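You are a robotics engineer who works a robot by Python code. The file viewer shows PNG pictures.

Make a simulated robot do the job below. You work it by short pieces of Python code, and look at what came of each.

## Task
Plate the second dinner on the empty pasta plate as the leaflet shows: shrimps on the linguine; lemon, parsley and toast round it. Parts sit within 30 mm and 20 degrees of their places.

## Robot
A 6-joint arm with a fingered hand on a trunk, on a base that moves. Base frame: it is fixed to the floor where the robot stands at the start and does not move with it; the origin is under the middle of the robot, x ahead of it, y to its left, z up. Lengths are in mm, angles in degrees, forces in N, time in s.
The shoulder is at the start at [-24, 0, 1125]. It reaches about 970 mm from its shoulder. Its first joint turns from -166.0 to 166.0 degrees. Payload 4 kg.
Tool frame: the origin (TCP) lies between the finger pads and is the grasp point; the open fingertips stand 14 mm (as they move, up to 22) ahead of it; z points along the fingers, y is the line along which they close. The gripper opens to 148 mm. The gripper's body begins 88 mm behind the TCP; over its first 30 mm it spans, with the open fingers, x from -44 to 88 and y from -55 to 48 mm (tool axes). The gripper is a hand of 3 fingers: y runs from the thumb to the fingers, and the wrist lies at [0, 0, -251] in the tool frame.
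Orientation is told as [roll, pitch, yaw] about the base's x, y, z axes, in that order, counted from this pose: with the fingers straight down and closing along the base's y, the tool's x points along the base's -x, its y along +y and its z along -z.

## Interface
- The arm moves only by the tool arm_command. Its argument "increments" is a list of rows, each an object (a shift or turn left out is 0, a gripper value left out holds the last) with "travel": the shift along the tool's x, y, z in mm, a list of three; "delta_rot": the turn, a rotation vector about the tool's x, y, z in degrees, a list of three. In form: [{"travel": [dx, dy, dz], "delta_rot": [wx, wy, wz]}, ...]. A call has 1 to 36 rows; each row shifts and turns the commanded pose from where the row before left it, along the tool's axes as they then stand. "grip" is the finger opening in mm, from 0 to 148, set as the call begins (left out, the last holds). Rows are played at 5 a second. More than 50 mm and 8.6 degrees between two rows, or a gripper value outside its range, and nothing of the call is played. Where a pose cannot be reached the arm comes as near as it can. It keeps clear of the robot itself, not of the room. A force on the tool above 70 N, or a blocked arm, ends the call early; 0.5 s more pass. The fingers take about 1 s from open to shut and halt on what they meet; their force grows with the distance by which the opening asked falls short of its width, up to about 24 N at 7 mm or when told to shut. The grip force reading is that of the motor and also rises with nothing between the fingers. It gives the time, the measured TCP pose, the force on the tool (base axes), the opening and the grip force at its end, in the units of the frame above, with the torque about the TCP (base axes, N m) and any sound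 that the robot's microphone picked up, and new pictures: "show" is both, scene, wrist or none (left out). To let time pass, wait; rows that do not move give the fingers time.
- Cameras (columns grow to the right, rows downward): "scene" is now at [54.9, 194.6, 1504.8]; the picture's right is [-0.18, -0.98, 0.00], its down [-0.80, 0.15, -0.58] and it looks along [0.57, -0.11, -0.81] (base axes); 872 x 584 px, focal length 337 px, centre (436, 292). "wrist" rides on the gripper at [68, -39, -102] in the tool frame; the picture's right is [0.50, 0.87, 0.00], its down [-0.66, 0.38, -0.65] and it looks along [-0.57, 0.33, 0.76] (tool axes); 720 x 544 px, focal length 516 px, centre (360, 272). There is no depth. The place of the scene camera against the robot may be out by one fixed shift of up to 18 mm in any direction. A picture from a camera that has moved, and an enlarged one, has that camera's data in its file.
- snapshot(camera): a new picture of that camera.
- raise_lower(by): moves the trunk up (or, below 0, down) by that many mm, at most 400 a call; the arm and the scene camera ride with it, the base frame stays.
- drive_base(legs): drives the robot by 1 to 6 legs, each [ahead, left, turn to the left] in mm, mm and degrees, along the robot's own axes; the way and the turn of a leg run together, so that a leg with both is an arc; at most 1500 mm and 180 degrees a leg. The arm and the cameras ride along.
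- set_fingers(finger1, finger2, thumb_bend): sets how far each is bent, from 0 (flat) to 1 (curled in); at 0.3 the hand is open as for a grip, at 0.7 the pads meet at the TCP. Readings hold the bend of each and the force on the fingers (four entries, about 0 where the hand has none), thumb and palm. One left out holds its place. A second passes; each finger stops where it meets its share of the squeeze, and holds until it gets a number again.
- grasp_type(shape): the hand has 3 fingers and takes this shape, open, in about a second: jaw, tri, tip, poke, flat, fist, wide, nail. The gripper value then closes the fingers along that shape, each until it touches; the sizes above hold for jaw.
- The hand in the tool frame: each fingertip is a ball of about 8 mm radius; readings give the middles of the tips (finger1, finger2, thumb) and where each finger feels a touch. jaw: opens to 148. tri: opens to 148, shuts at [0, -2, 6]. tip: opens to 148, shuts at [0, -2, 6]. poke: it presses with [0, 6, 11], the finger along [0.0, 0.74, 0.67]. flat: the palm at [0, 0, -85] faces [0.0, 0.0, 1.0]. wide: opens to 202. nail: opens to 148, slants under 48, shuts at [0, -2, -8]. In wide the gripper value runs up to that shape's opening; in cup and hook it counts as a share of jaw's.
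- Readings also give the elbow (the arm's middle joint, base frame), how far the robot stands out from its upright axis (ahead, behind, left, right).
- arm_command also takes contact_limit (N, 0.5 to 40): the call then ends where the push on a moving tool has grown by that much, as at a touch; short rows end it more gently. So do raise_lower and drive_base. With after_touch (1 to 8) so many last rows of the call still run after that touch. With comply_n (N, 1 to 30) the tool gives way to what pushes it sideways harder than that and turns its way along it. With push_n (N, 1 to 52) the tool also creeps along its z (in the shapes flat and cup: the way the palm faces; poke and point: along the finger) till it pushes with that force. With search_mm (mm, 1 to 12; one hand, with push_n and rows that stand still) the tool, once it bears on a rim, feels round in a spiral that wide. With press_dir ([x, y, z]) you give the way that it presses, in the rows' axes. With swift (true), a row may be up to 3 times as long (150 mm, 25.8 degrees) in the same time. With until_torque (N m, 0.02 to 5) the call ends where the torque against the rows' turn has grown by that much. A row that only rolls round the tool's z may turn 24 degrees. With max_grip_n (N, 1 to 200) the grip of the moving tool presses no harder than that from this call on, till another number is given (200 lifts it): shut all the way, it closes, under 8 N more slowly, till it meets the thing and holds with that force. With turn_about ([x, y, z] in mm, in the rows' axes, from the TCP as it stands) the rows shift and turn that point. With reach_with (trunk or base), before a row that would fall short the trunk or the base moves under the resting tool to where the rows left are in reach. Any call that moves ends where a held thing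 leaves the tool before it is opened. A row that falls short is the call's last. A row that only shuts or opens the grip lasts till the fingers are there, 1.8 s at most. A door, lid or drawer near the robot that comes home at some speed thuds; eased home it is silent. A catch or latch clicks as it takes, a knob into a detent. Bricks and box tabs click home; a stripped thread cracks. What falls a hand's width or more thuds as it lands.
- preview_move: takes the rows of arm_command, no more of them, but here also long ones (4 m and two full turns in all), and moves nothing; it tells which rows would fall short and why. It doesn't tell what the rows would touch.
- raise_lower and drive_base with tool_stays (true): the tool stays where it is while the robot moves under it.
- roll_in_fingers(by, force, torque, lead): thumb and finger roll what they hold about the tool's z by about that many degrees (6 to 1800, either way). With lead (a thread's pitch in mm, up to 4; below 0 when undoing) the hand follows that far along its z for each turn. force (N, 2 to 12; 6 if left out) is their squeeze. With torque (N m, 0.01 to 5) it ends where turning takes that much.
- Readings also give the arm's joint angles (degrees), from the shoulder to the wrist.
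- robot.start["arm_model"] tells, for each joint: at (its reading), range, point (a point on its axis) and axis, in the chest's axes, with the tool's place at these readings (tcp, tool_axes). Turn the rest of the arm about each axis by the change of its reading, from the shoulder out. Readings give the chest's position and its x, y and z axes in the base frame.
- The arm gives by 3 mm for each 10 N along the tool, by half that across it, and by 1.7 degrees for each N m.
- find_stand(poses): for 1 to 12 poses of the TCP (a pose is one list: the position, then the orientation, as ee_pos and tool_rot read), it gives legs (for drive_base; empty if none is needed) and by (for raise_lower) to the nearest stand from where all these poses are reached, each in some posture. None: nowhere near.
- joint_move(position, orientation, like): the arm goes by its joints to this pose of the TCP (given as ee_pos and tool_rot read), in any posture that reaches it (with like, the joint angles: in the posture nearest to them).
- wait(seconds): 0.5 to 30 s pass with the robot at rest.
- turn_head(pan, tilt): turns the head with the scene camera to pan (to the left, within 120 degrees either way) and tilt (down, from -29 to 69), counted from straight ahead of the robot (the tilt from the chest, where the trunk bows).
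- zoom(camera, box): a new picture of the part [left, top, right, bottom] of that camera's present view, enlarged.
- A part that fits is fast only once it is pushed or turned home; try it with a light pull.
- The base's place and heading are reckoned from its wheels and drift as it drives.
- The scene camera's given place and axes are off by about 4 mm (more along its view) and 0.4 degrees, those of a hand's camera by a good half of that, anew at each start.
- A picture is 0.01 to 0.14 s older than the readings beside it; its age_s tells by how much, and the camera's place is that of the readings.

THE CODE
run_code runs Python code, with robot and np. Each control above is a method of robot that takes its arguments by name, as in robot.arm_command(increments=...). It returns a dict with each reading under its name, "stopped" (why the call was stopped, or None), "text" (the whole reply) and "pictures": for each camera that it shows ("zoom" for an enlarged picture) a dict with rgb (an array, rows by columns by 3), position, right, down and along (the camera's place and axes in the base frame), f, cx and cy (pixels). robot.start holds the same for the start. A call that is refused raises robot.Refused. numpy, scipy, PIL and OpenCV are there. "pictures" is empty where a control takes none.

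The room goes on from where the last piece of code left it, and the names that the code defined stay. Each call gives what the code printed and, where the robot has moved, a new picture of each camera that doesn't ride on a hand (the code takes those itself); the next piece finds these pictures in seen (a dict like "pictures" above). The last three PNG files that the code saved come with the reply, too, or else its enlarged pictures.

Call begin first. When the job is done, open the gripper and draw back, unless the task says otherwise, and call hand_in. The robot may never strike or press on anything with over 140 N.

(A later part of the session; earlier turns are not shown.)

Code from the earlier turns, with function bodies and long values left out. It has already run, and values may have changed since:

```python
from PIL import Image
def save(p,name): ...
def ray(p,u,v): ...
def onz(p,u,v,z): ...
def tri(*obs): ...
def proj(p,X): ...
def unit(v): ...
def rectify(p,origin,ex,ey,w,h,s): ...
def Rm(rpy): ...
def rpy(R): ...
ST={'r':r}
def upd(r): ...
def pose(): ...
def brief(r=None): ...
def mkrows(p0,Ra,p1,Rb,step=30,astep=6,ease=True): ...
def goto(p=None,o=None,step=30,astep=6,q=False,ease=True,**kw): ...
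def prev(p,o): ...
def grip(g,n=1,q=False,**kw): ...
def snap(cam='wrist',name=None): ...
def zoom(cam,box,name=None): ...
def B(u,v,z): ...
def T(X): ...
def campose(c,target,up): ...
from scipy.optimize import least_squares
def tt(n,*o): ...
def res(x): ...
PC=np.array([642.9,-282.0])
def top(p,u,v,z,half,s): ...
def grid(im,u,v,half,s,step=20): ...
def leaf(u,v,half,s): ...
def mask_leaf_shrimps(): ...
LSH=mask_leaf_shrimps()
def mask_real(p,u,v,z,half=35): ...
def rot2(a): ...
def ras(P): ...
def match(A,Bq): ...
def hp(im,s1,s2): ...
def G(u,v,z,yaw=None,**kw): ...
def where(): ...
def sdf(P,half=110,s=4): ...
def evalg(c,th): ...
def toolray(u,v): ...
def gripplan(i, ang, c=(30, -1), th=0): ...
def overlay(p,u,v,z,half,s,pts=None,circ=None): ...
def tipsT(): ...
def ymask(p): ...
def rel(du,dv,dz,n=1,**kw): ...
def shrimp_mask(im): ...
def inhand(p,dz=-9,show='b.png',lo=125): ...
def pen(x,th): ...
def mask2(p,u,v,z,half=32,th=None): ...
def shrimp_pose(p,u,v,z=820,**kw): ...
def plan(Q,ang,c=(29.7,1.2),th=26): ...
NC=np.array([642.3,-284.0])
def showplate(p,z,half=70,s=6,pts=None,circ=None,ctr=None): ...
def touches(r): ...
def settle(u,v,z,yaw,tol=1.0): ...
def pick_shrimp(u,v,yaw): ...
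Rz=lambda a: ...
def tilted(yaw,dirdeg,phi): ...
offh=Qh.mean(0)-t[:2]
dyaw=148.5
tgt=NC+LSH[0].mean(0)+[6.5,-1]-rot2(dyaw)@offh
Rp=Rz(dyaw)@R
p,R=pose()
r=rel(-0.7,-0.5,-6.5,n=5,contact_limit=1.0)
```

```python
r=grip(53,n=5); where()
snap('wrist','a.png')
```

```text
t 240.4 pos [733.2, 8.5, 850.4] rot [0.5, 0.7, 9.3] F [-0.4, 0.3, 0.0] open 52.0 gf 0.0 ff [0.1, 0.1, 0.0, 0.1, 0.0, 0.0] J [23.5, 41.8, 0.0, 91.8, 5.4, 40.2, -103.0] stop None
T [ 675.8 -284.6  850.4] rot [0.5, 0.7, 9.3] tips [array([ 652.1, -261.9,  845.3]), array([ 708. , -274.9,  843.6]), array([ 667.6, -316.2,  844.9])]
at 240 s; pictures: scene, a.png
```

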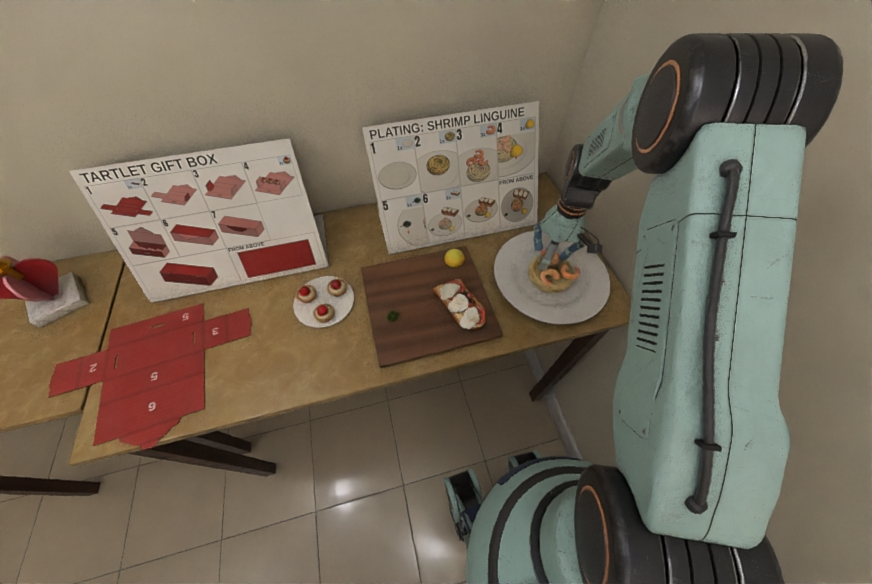

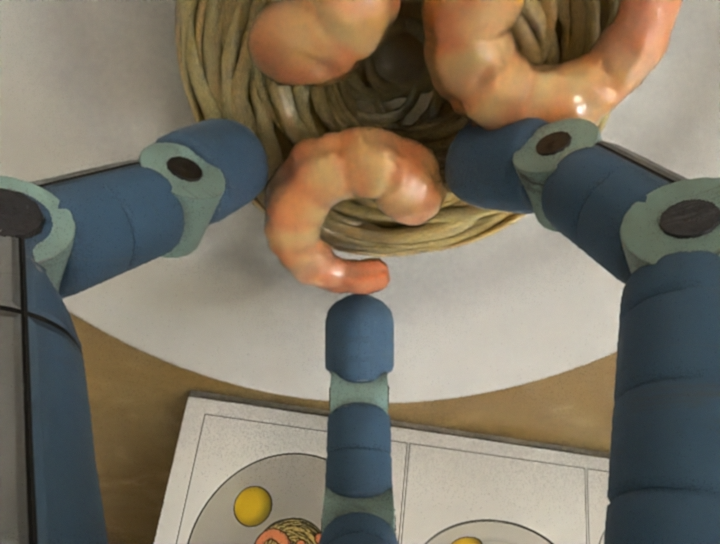

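```python
rel(0,0,8,n=4)
snap('wrist','a.png')
rel(0,0,30,n=4)
G(660,-280,950,0,grip=148)
def view(c,tgt,updir):
    pp,RR=campose(B(*c),B(*tgt),B(*updir)); return pp,RR
pp,RR=view((610,-282,1130),(643,-282,830),(-1,0,0))
print(T(pp),rpy(RR)); prev(pp,RR)
pp2,RR2=view((643,-250,1130),(643,-282,830),(0,1,0))
print(T(pp2),rpy(RR2)); prev(pp2,RR2)
```

```text
t 241.5 pos [730.7, 8.7, 857.1] rot [0.5, 0.6, 9.3] F [1.0, 1.0, -1.1] open 53.6 gf 0.0 ff [0.0, 0.0, 0.0, 0.0, 0.1, 0.0] J [23.6, 41.0, 0.0, 92.0, 5.3, 40.8, -102.9] stop None
t 242.6 pos [732.6, 10.2, 887.6] rot [0.5, 0.6, 9.3] F [0.2, -1.0, 0.0] open 53.6 gf 0.2 ff [0.1, 0.0, 0.1, 0.0, 0.0, 0.1] J [23.6, 37.8, 0.0, 92.0, 5.0, 44.0, -102.6] stop None
t 244.1 pos [719.3, 4.5, 950.7] rot [0.4, 0.1, 0.2] F [0.6, -0.1, 0.0] open 147.9 gf 0.0 ff [0.0, 0.1, 0.1, 0.1, 0.0, 0.0] J [24.5, 29.9, 0.0, 94.8, 4.9, 48.6, -93.9] stop None
[ 617.2 -281.7 1002.9] [-19.   29.3 -11.4]
every row is in reach
fingertips at the last pose, as now bent (base frame): [[614.0, 38.0, 1021.0], [735.0, 14.0, 951.0], [671.0, -92.0, 1021.0]]
[ 643.3 -256.8 1002.9] [ -19.1   29.5 -101.5]
every row is in reach
fingertips at the last pose, as now bent (base frame): [[740.0, 84.0, 1021.0], [716.0, -37.0, 951.0], [610.0, 27.0, 1021.0]]
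at 244 s; pictures: scene, a.png
```

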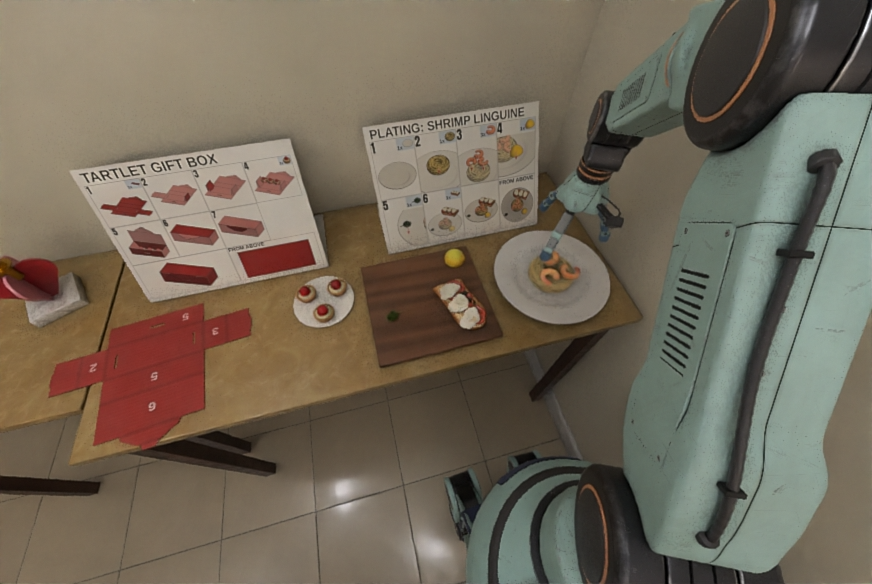

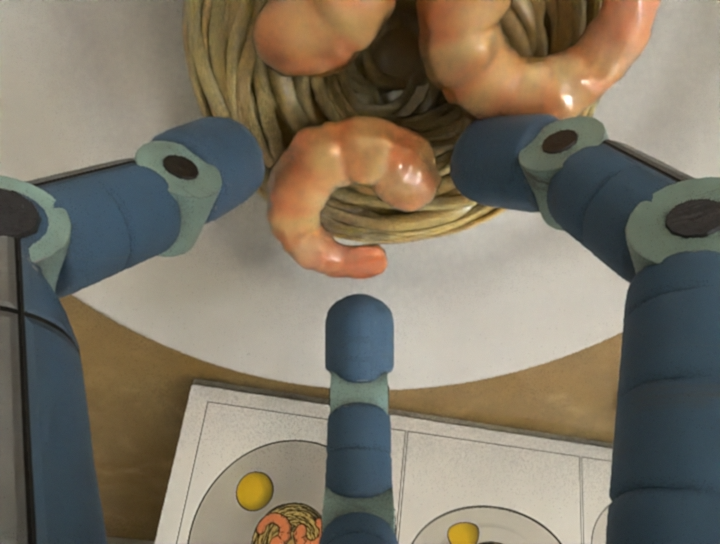

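```python
goto(pp,RR)
Wy=snap('wrist','a.png')
q=proj(Wy,B(NC[0],NC[1],840))[0]
Zy=zoom('wrist',[q[0]-170,q[1]-128,q[0]+170,q[1]+128])
Image.fromarray(showplate(Zy,842,70,7)).save('b.png')
```

```text
t 246.2 pos [676.0, -11.7, 1003.4] rot [-19.0, 29.2, -11.4] F [-0.4, -0.6, -0.3] open 147.9 gf 0.0 ff [0.0, 0.0, 0.1, 0.0, 0.0, 0.1] J [20.5, 41.6, 0.0, 70.2, -9.1, 93.5, -78.8] stop None
at 246 s; pictures: scene, a.png, b.png
```

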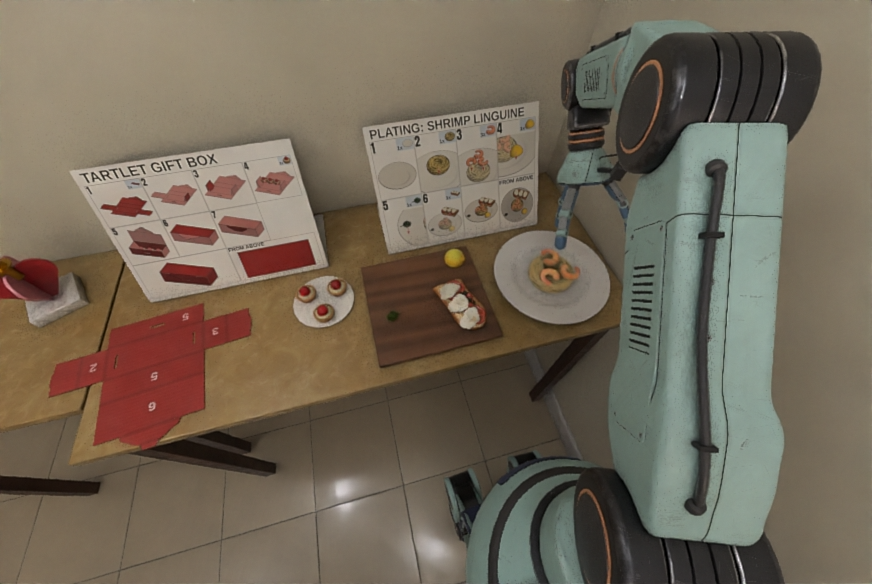

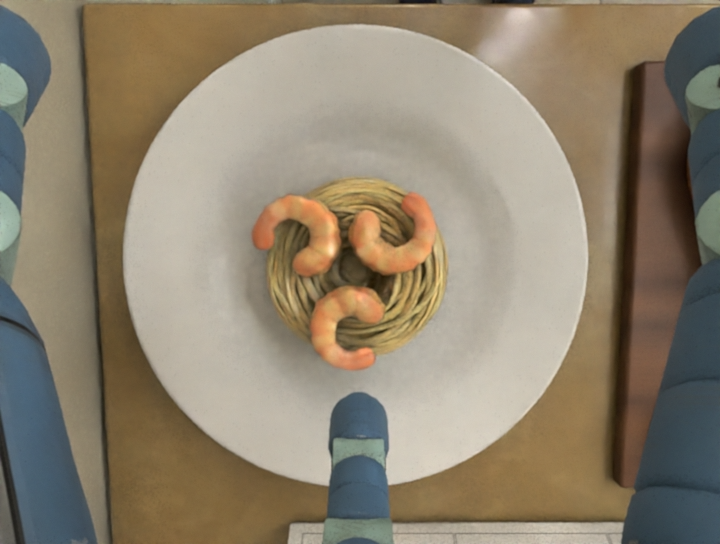

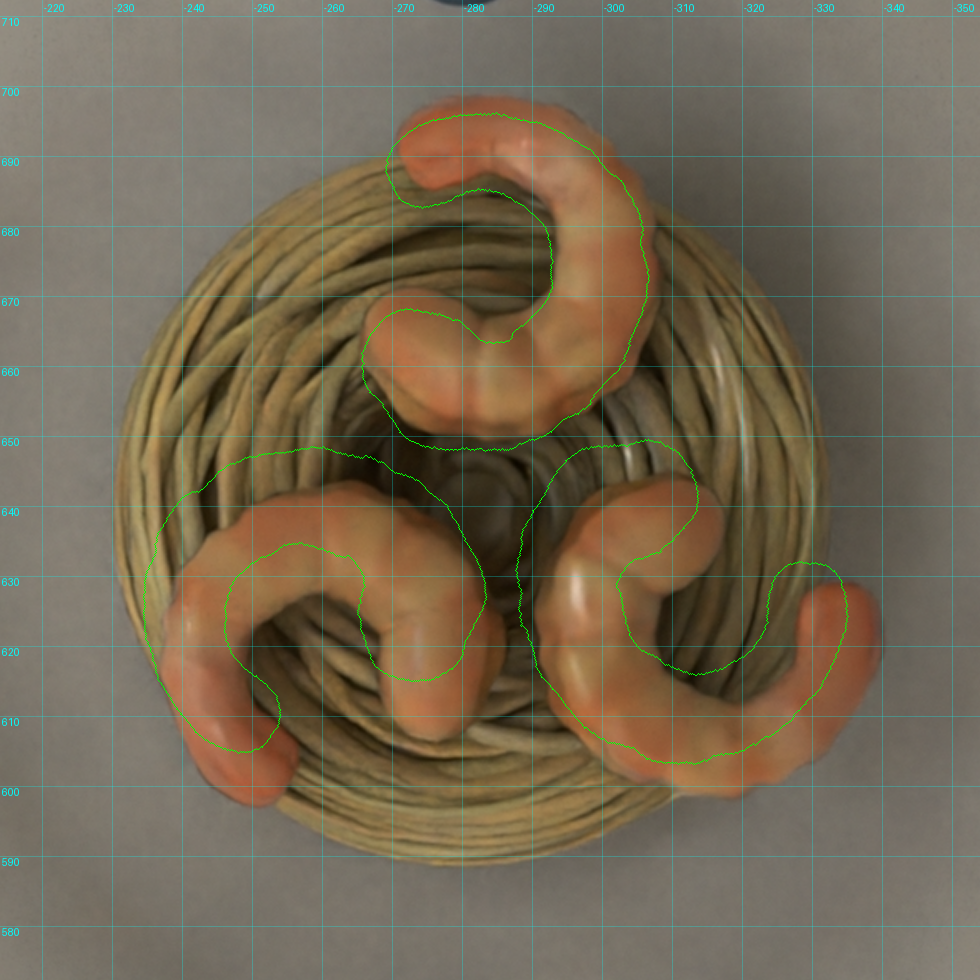

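```python
NC=np.array([642.3,-281.7])
s_=least_squares(lambda x:[np.linalg.norm(T(onz(Wy,u,v,822))[:2]-x[:2])-x[2] for u,v in [(123,258),(588,252),(356,24),(300,480),(420,479),(191,92),(520,90),(520,420),(192,420)]],[640,-280,140]); print(s_.x,np.array(s_.fun))
G(560,-282,930,-6.5,q=True)
r=grip(140,n=3,q=True); p,R=pose(); tip=T(R@np.array(r['fingertips'][1])); print(tip)
prof=[]
for rr_ in (132,115,100,90,82,74):
    u=PC[0]-rr_-tip[0]; v=-281-tip[1]
    G(u,v,845,-6.5,q=True)
    p,R=pose()
    r=upd(robot.arm_command(increments=mkrows(p,R,B(u,v,812),R,2.5,6,False),contact_limit=1.5))
    t=tipsT()[1]; print('r',np.linalg.norm(t[:2]-PC).round(1),'tip',t,r['fingertips'][1],touches(r),r['stopped'] is not None)
    prof.append((np.linalg.norm(t[:2]-PC),t[2]))
    p,R=pose(); upd(robot.arm_command(increments=mkrows(p,R,B(u,v,845),R,8,6,False)))
```

```text
[ 641.  -282.1  140.2] [ 0.1 -0.4 -0.2 -0.3  0.4 -0.1  0.5 -0.   0. ]
[78.6  0.4 -7.4]
r 132.3 tip [ 510.6 -280.6  826.9] [-68.0, 39.4, 7.2] ['touch: [-, [-67.3, 39.3, 13.1], -]'] True
r 114.5 tip [ 528.4 -281.5  824. ] [-68.0, 39.4, 7.2] ['touch: [-, [-66.8, 39.6, 13.3], -]'] True
r 98.1 tip [ 544.9 -279.4  823.6] [-67.9, 39.1, 5.5] ['touch: [-, [-68.4, 38.9, 14.0], -]'] True
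r 90.8 tip [ 552.1 -282.9  818.8] [-67.9, 39.1, 5.5] ['touch: [-, [-64.0, 38.5, 11.9], -]'] True
r 81.6 tip [ 561.3 -282.2  816.4] [-68.9, 39.0, 5.0] [] True
r 74.9 tip [ 568.  -282.5  813.4] [-67.9, 39.3, 6.5] ['touch: [-, [-66.9, 38.8, 12.7], -]'] True
at 275 s; pictures: scene
```

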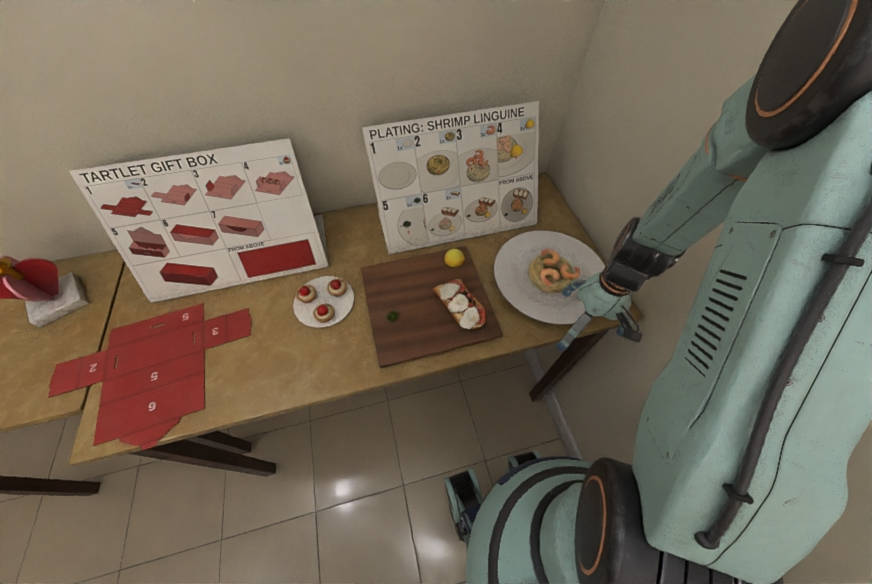

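```python
PC=np.array([641.7,-282.0])
p,R=pose(); t=T(p)
G(t[0],t[1],910,-6.5,q=True)
G(751,-66.5,905,-21.5,step=30,grip=70)
G(751,-66.5,868,-21.5,step=15,q=True)
Wl=snap('wrist','a.png')
cs=[(a[0],a[1],8) for a in tipsT()]+[(751,-66.5,26)]
Image.fromarray(overlay(Wl,751,-66,813,60,6,None,cs)).save('b.png'); where()
```

```text
t 279.7 pos [716.7, 237.3, 905.6] rot [-0.3, 0.4, -21.5] F [0.4, 0.3, -0.1] open 69.7 gf 0.1 ff [0.0, 0.0, 0.0, 0.0, 0.1, 0.1] J [0.2, 39.6, 0.0, 83.4, 0.1, 49.8, -45.0] stop None
T [751.6 -66.2 864.9] rot [0.0, -0.1, -21.5] tips [array([740.2, -25.3, 859.5]), array([792.6, -76.5, 859.2]), array([720.7, -95.9, 859.5])]
at 281 s; pictures: scene, a.png, b.png
```

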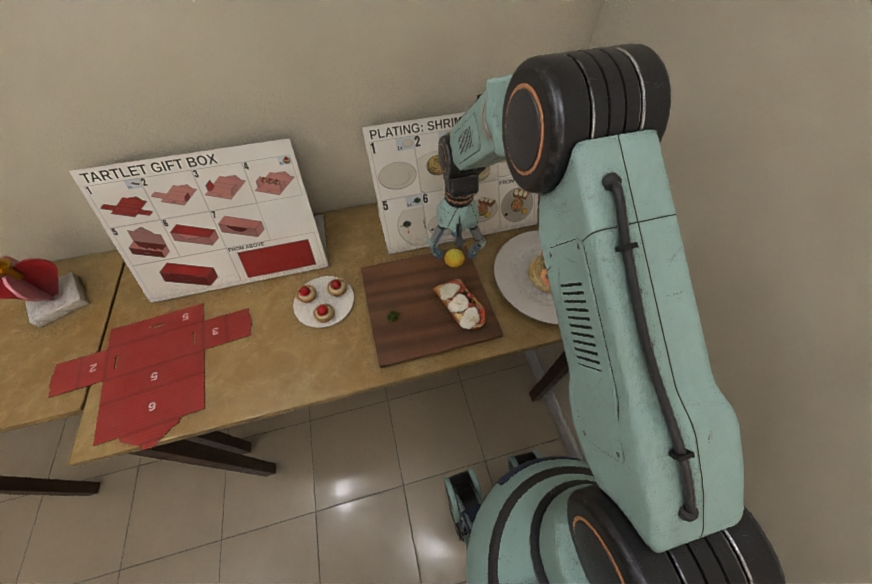

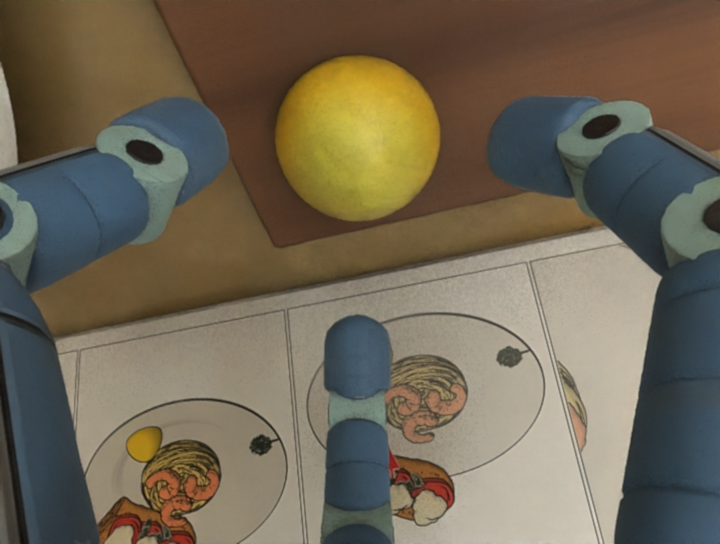

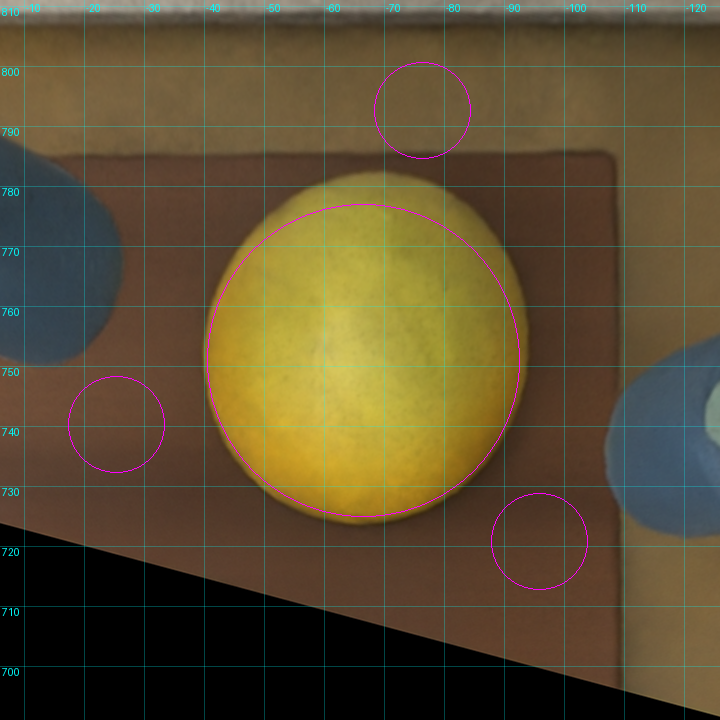

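```python
G(750.3,-66.5,842,-21.5,step=10,grip=66,q=True)
r=G(750.3,-66.5,825.5,-21.5,step=3,contact_limit=1.5); where()
if 826<ST['r']['ee_pos'][2]<829:
    r=grip(36,n=8,max_grip_n=4); print(r['fingertips'])
    snap('wrist','a.png')
    r=rel(0,0,8,n=4)
    r=upd(robot.wait(seconds=1.5)); brief(r)
    snap('wrist','b.png')
```

```text
t 284.8 pos [713.7, 239.4, 827.0] rot [0.1, 0.0, -21.5] F [-1.5, -0.4, 2.3] open 65.5 gf 0.0 ff [1.8, 0.0, 0.1, 0.1, 0.1, 0.0] J [0.1, 46.7, 0.0, 84.5, 0.1, 41.2, -44.9] stop stopped in row 9: the force on the tool changed by as much as was asked; the commanded pose now lies on the row's line, as far along as the tool got
   ! touch: [[35.3, 21.3, 14.8], -, -]
T [750. -65. 827.] rot [0.1, 0.0, -21.5] tips [array([739.3, -26.2, 820.9]), array([790.5, -75.7, 821.2]), array([721.3, -93.4, 820.4])]
t 287.0 pos [713.8, 239.7, 826.7] rot [0.0, 0.0, -21.5] F [-1.0, 0.2, 0.9] open 45.5 gf 3.7 ff [4.4, 3.7, 0.1, 0.0, 3.5, 0.0] J [0.1, 46.7, 0.0, 84.5, 0.0, 41.1, -44.8] stop None
   ! touch: [[21.7, 11.6, 9.1], [-23.7, 12.1, 7.7], [-1.5, -23.4, 6.9]]
[[25.7, 15.6, 5.9], [-26.6, 15.6, 5.1], [-0.2, -28.5, 6.6]]
t 288.2 pos [713.8, 238.2, 836.7] rot [0.0, -0.1, -21.5] F [0.4, -0.3, -1.4] open 45.5 gf 4.3 ff [3.4, 3.7, 0.0, 0.0, 3.5, 0.0] J [0.1, 45.9, 0.0, 84.5, -0.1, 41.9, -44.7] stop None
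   ! touch: [[20.9, 12.9, 8.2], [-22.9, 12.5, 7.9], [-1.2, -24.2, 6.3]]
t 289.7 pos [713.8, 238.2, 836.4] rot [0.0, -0.1, -21.5] F [-0.2, -0.5, -0.6] open 45.5 gf 3.7 ff [3.4, 3.7, 0.1, 0.0, 3.5, 0.0] J [0.1, 46.0, 0.0, 84.5, -0.1, 41.9, -44.7] stop None
   ! touch: [[20.9, 11.7, 8.2], [-23.1, 12.6, 8.1], [-0.8, -24.2, 6.0]]
at 290 s; pictures: scene, a.png, b.png
```

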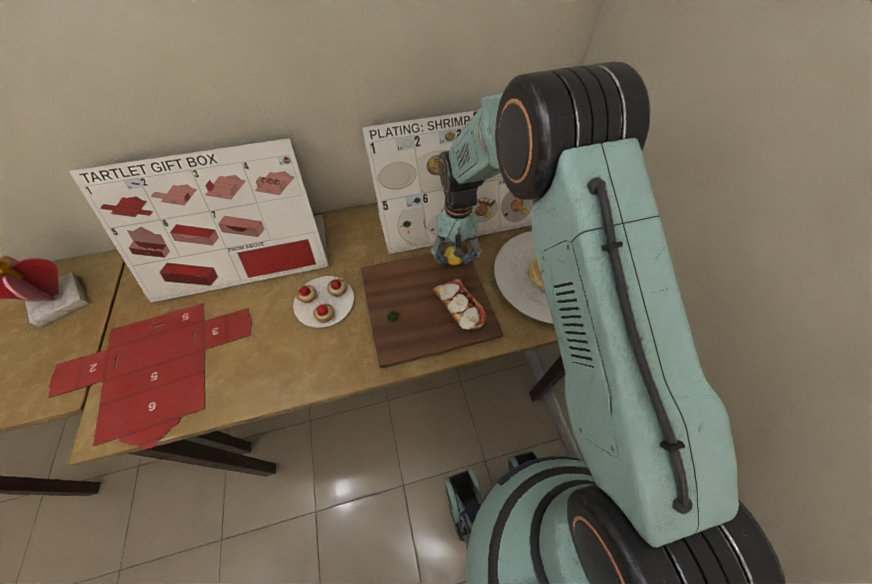

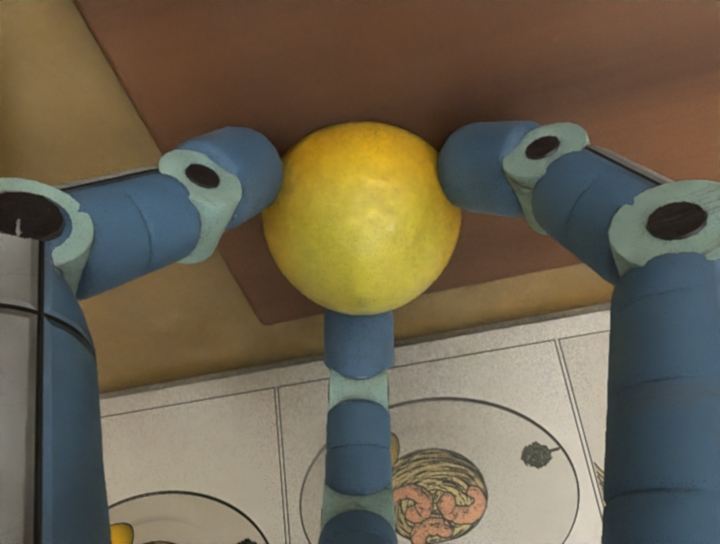

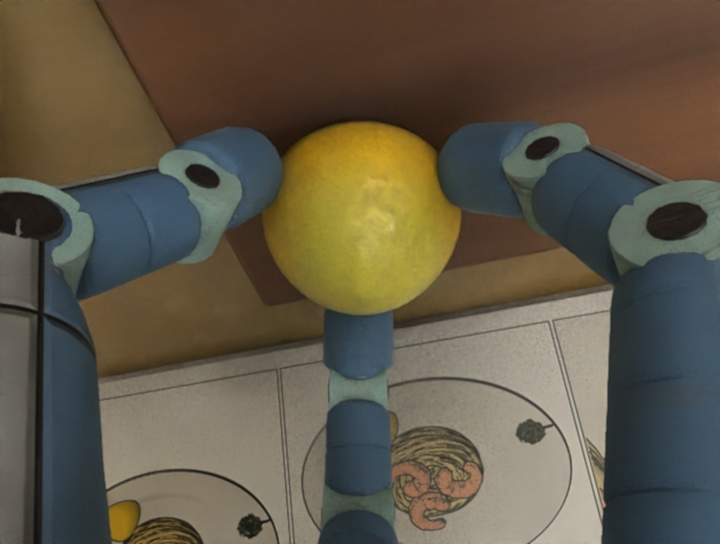

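```python
G(748,-66,890,-21.5,step=10,q=True)
r=G(560,-240,890,-21.5,step=20)
Rl=tilted(-21.5,45,7.5)
if not r['stopped']: r=goto(B(571.3,-352.4,885),Rl,step=18)
if not r['stopped']:
    goto(B(571.3,-352.4,850),Rl,step=10); where()
    snap('wrist','a.png')
    r=goto(B(571.3,-352.4,824),Rl,step=2.5,contact_limit=1.5); where()
    snap('wrist','b.png')
    zoom('scene',[480,200,680,350],'c.png')
```

```text
t 295.1 pos [608.6, 4.9, 888.4] rot [0.0, 0.3, -21.5] F [0.7, 0.2, -0.2] open 45.5 gf 4.0 ff [3.1, 3.3, 0.0, 0.0, 3.6, 0.0] J [24.0, 24.9, 0.0, 119.2, 6.5, 29.4, -74.2] stop None
   ! touch: [[20.7, 10.3, 8.7], [-23.4, 11.8, 8.2], [-1.4, -24.7, 8.6]]
t 297.2 pos [665.2, -98.0, 884.2] rot [-7.0, -0.2, -21.6] F [0.2, 0.1, -1.2] open 46.2 gf 3.9 ff [2.8, 3.8, 0.1, 0.1, 3.6, 0.0] J [32.4, 32.9, 0.0, 104.7, -4.7, 37.4, -73.1] stop None
   ! touch: [[21.2, 11.8, 6.6], [-22.3, 11.9, 7.7], [-1.2, -23.8, 7.5]]
t 298.7 pos [663.1, -91.7, 850.7] rot [-7.8, 0.0, -21.5] F [-0.5, 0.4, -0.3] open 46.0 gf 3.9 ff [2.4, 3.2, 0.0, 0.0, 3.4, 0.0] J [31.3, 36.7, 0.0, 104.7, -6.4, 34.2, -70.4] stop None
   ! touch: [[21.4, 11.5, 6.7], [-23.4, 12.1, 8.0], [-0.5, -23.6, 8.4]]
T [ 571.5 -348.5  850.7] rot [-7.8, 0.0, -21.5] tips [array([ 562.5, -320.5,  842.7]), array([ 601.6, -357.1,  843.8]), array([ 551.1, -369.2,  848. ])]
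t 301.4 pos [664.1, -95.0, 832.1] rot [-7.4, 0.4, -21.5] F [-0.6, -0.9, 1.0] open 46.6 gf 3.7 ff [2.5, 3.7, 0.0, 0.0, 4.3, 0.1] J [31.6, 39.2, 0.0, 104.0, -5.9, 32.5, -71.1] stop stopped in row 11: the force on the tool changed by as much as was asked; the commanded pose now lies on the row's line, as far along as the tool got
   ! touch: [[20.8, 12.1, 7.7], [-23.2, 12.1, 7.0], [-1.0, -23.7, 7.3]]
T [ 571.1 -351.9  832.1] rot [-7.4, 0.4, -21.5] tips [array([ 561.6, -322.6,  824.4]), array([ 601.2, -360.4,  825.1]), array([ 550.9, -372.1,  831.2])]
at 301 s; pictures: scene, a.png, b.png, c.png
```

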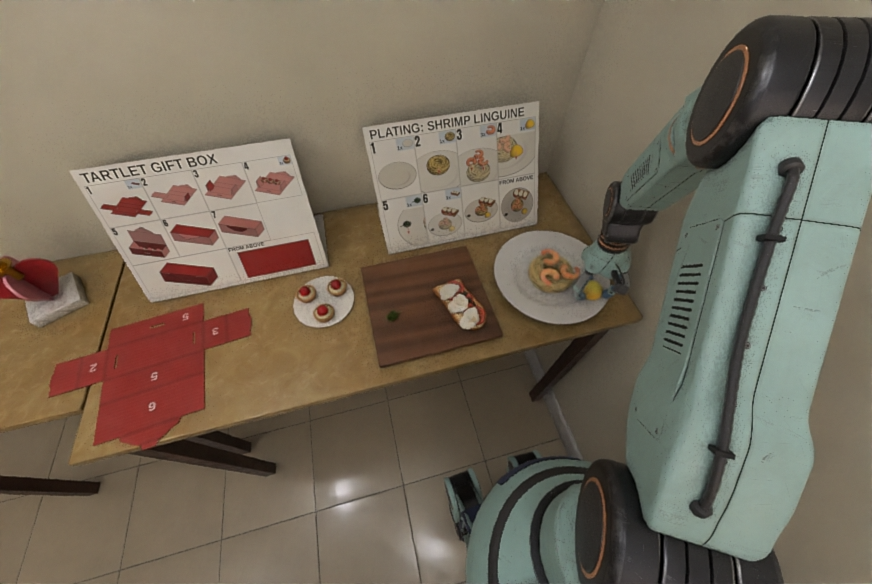

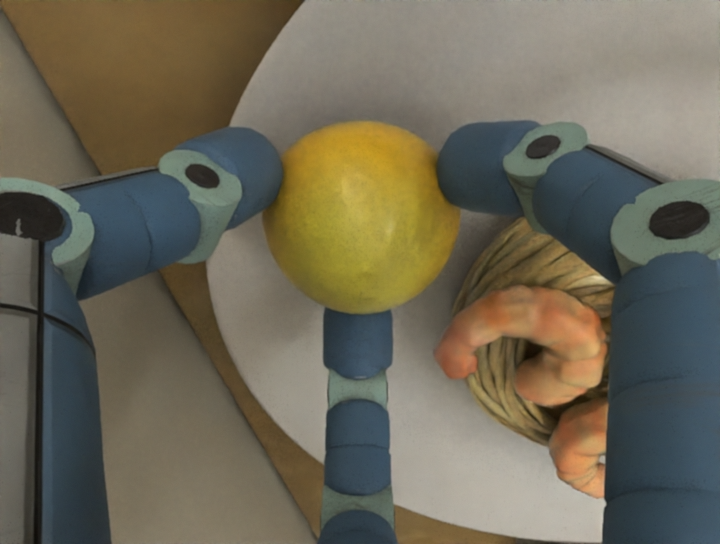

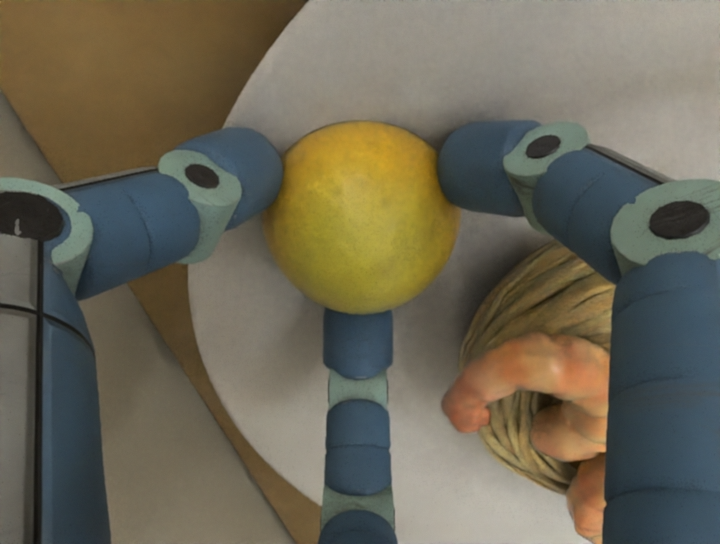

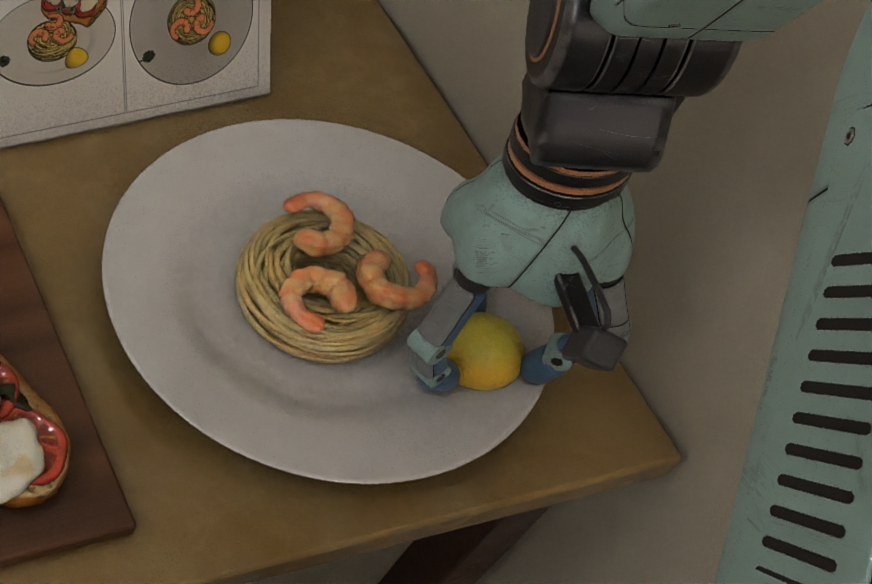

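```python
grip(58,n=4)
A1=snap('wrist')
upd(robot.wait(seconds=2))
A2=snap('wrist','a.png')
grip(64,n=2,q=True)
rel(2,2,45,n=8)
G(590,-330,930,-21.5,grip=130)
Wz=snap('wrist','b.png')
```

```text
t 302.9 pos [664.2, -94.9, 832.1] rot [-7.4, 0.4, -21.5] F [-0.6, 0.6, 1.6] open 56.6 gf 0.1 ff [0.0, 0.1, 0.0, 0.0, 0.8, 0.1] J [31.6, 39.3, 0.0, 104.0, -5.9, 32.5, -71.1] stop None
   ! touch: [-, -, [-2.9, -37.9, 14.0]]
t 307.9 pos [666.0, -92.5, 876.8] rot [-7.4, 0.4, -21.5] F [0.2, -0.1, 0.3] open 63.0 gf 0.0 ff [0.0, 0.1, 0.0, 0.0, 0.0, 0.0] J [31.7, 34.0, 0.0, 104.2, -5.1, 37.4, -72.1] stop None
t 308.8 pos [671.5, -66.2, 929.1] rot [0.0, -0.1, -21.6] F [0.2, -0.3, 0.0] open 126.6 gf 0.0 ff [0.1, 0.0, 0.0, 0.1, 0.0, 0.0] J [32.6, 27.4, 0.0, 105.1, 6.2, 41.1, -81.7] stop None
at 309 s; pictures: scene, a.png, b.png
```

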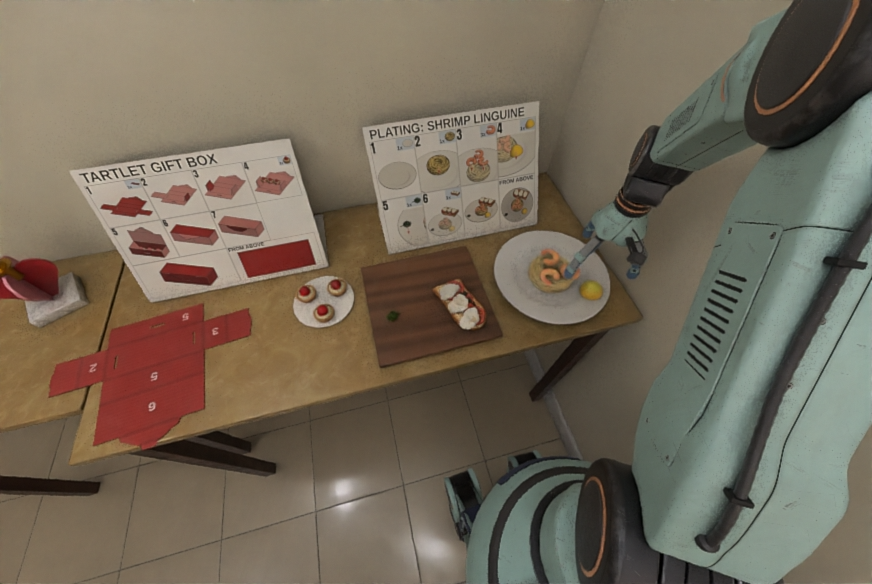

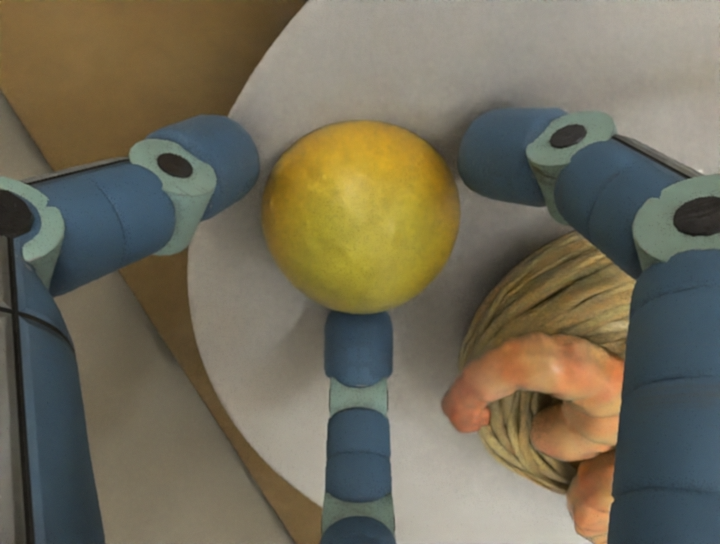

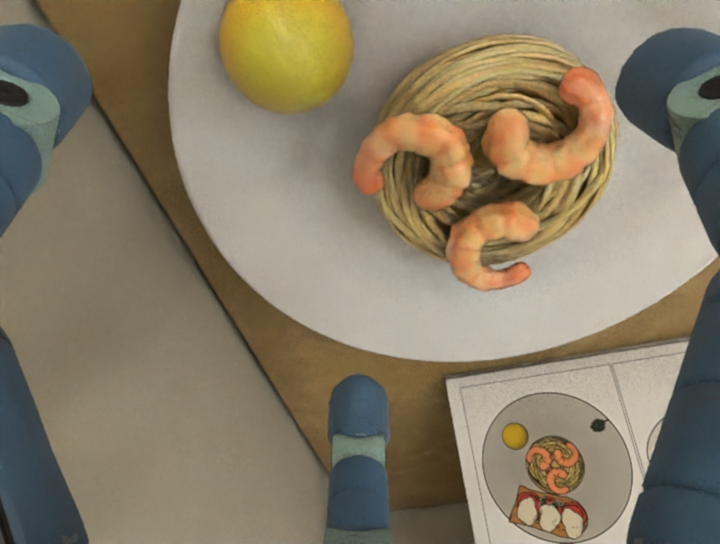

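```python
Zl=zoom('wrist',[465,380,665,544])
G(600,-100,930,-21.5,q=True,step=35)
pp,RR=view((600,118,1030),(624,118,815),(-1,0,0)); print(T(pp))
goto(pp,RR,step=30)
Wp1=snap('wrist')
q=proj(Wp1,B(624,116,818))[0]
Zp1=zoom('wrist',[q[0]-90,q[1]-68,q[0]+90,q[1]+68])
a=grid((leaf(-62,100,28,12)*1.6).clip(0,255).astype(np.uint8),-62,100,28,12,10)
b=overlay(Zp1,624,116,818,28,12)
Image.fromarray(np.hstack([a,b])).save('a.png')
G(520,118,880,-6.5)
Wp2=snap('wrist'); q=proj(Wp2,B(624,116,818))[0]; print(q)
Zp2=zoom('wrist',[q[0]-80,q[1]-60,q[0]+80,q[1]+60],'b.png')
```

```text
[607.4 118.3 902.9]
t 313.4 pos [510.7, 349.3, 903.4] rot [-19.0, 29.4, -11.2] F [-0.5, 0.8, 0.1] open 129.5 gf 0.1 ff [0.1, 0.1, 0.0, 0.0, 0.0, 0.0] J [-17.4, 47.4, 0.0, 76.8, 8.0, 81.7, -45.5] stop None
t 315.3 pos [429.3, 315.5, 880.5] rot [-0.1, -0.3, -6.4] F [0.9, 0.0, -0.4] open 129.5 gf 0.0 ff [0.0, 0.1, 0.0, 0.1, 0.1, 0.1] J [-28.0, 23.5, 0.0, 125.4, -9.1, 24.6, -23.7] stop None
[353.1 333.8]
at 315 s; pictures: scene, a.png, b.png
```

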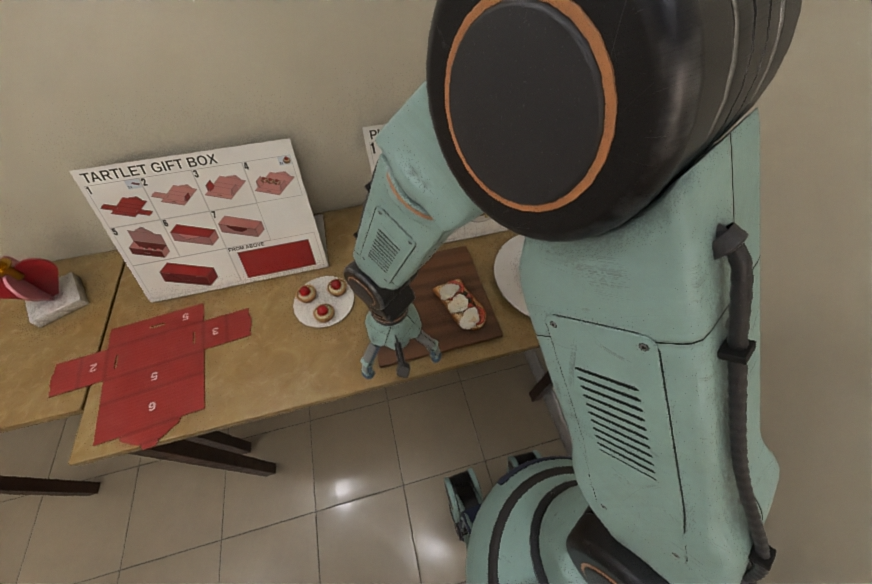

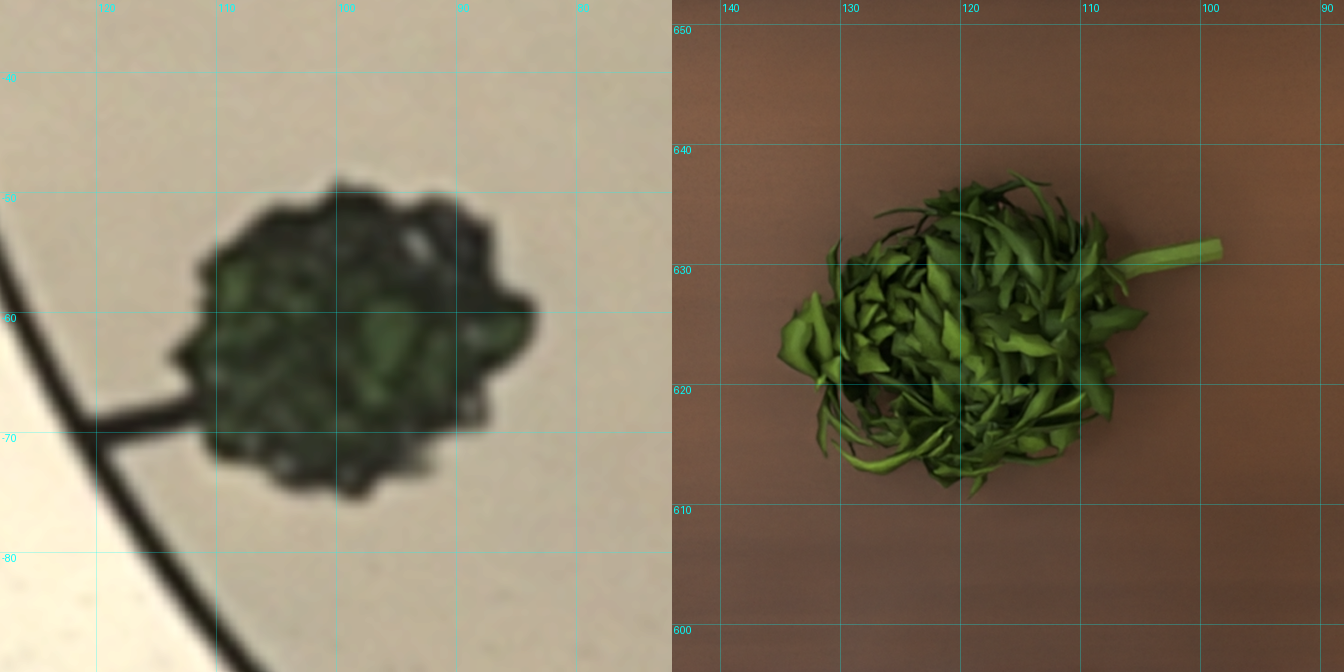

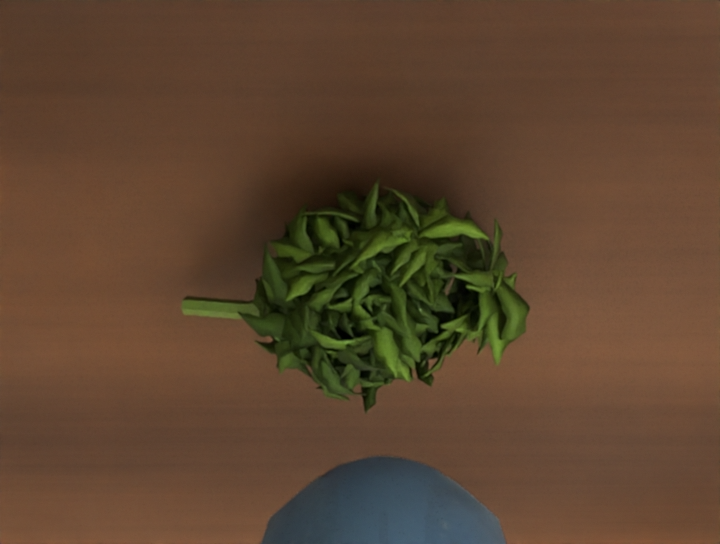

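```python
G(624,119.3,860,-18.5,grip=42,step=20)
G(624,119.3,842,-18.5,step=10,q=True)
r=G(624,119.3,825,-18.5,step=3,contact_limit=1.5); where()
Wg=snap('wrist','a.png')
p,R=pose(); t=T(p)
Image.fromarray(overlay(Wg,t[0],t[1],820,45,7,None,[(a[0],a[1],8) for a in tipsT()])).save('b.png')
```

```text
t 317.4 pos [524.5, 358.7, 861.2] rot [-0.2, 0.2, -18.8] F [0.0, 0.6, -0.2] open 43.2 gf 0.0 ff [0.1, 0.0, 0.1, 0.0, 0.0, 0.0] J [-22.1, 34.4, 0.0, 105.6, -5.0, 33.3, -21.3] stop None
t 320.3 pos [524.2, 357.5, 827.9] rot [0.3, 0.0, -18.3] F [-0.9, -0.5, 1.2] open 42.3 gf 0.1 ff [0.1, 0.1, 0.0, 0.1, 0.4, 0.0] J [-21.8, 38.2, 0.0, 105.8, -5.6, 28.8, -21.2] stop stopped in row 8: the force on the tool changed by as much as was asked; the commanded pose now lies on the row's line, as far along as the tool got
   ! touch: [-, -, [-0.1, -32.5, 14.4]]
T [623.3 118.8 827.9] rot [0.3, 0.0, -18.3] tips [array([614.5, 146.4, 821.9]), array([651.2, 112.1, 821.9]), array([604.4,  97.5, 821.3])]
at 320 s; pictures: scene, a.png, b.png
```

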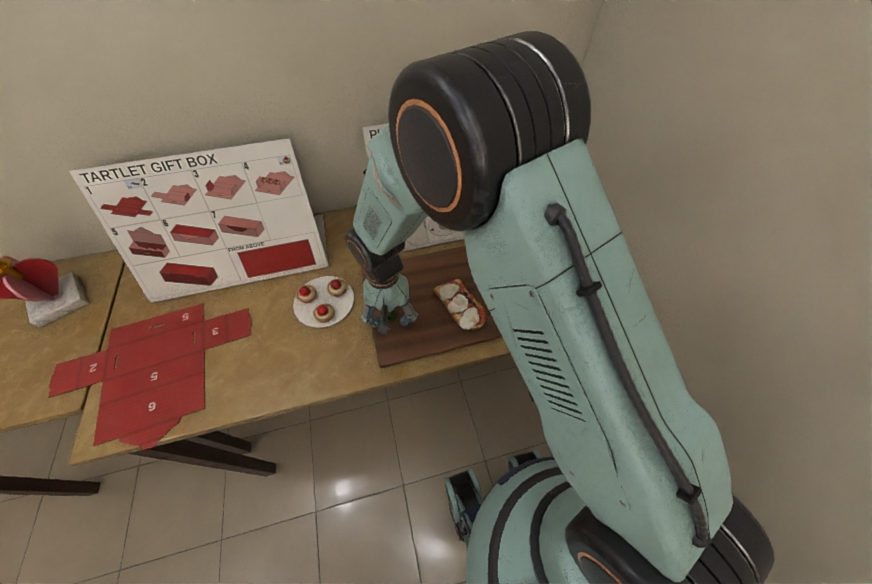

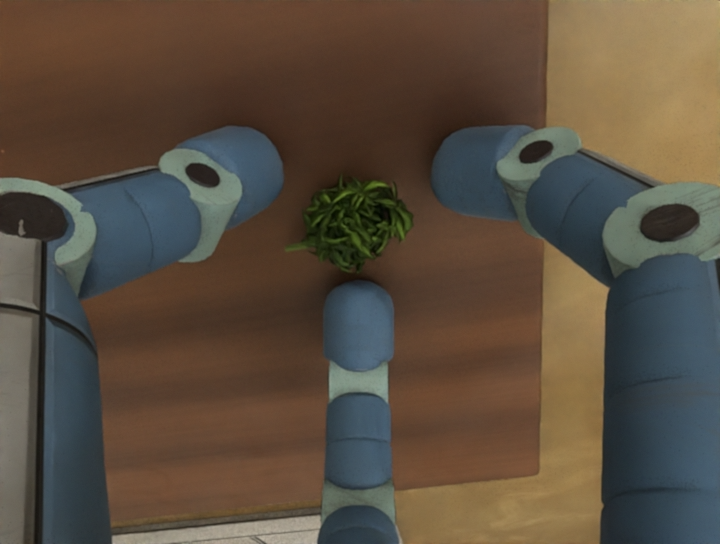

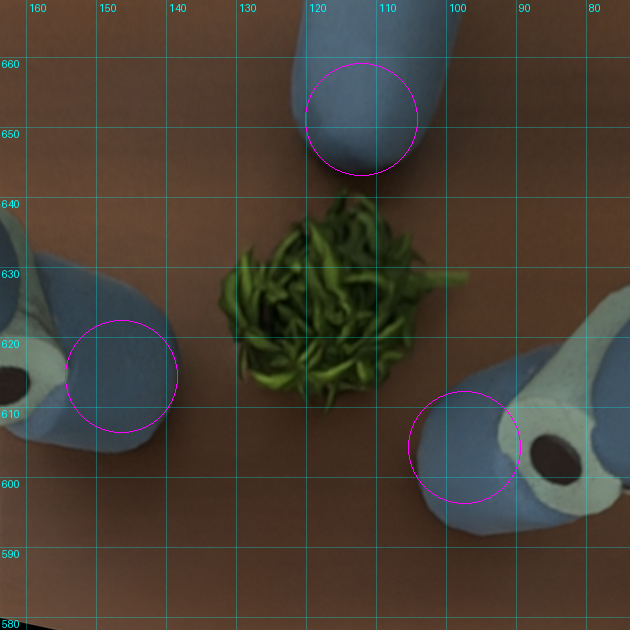

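```python
rel(0.5,-1.0,0.3)
r=grip(8,n=8,max_grip_n=2); print(r['fingertips'])
snap('wrist','a.png')
r=rel(0,0,8,n=4)
r=upd(robot.wait(seconds=1.5)); brief(r)
Wh=snap('wrist','b.png')
```

```text
t 320.9 pos [526.0, 358.4, 827.0] rot [0.3, 0.0, -18.3] F [0.6, 0.1, -0.2] open 41.7 gf 0.1 ff [0.1, 0.0, 0.0, 0.1, 0.0, 0.0] J [-21.8, 38.3, 0.0, 105.7, -5.5, 28.9, -21.4] stop None
t 322.6 pos [526.0, 358.3, 827.2] rot [0.3, 0.0, -18.3] F [0.1, 0.1, -0.7] open 26.9 gf 2.2 ff [1.9, 2.1, 0.0, 0.1, 2.0, 0.0] J [-21.8, 38.2, 0.0, 105.7, -5.5, 28.8, -21.4] stop None
   ! touch: [[15.3, 7.8, 8.3], [-14.1, 7.2, 7.6], [-0.7, -15.5, 8.5]]
[[18.5, 11.0, 5.6], [-18.7, 11.0, 6.7], [0.0, -21.2, 6.4]]
t 323.7 pos [525.0, 358.6, 834.7] rot [0.3, 0.0, -18.3] F [0.6, 0.5, 0.4] open 26.9 gf 1.6 ff [1.7, 1.9, 0.0, 0.0, 1.9, 0.0] J [-21.8, 37.3, 0.0, 105.9, -5.4, 29.6, -21.5] stop None
   ! touch: [[14.9, 6.9, 8.5], [-13.8, 6.8, 8.7], [0.1, -15.7, 8.2]]
t 325.2 pos [525.0, 358.6, 834.5] rot [0.3, 0.0, -18.3] F [-0.1, 1.0, -0.4] open 26.9 gf 2.3 ff [1.7, 1.9, 0.0, 0.0, 1.9, 0.0] J [-21.8, 37.3, 0.0, 105.9, -5.4, 29.6, -21.5] stop None
   ! touch: [[15.4, 6.3, 8.5], [-13.2, 7.1, 9.5], [-0.1, -15.3, 8.3]]
at 325 s; pictures: scene, a.png, b.png
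```

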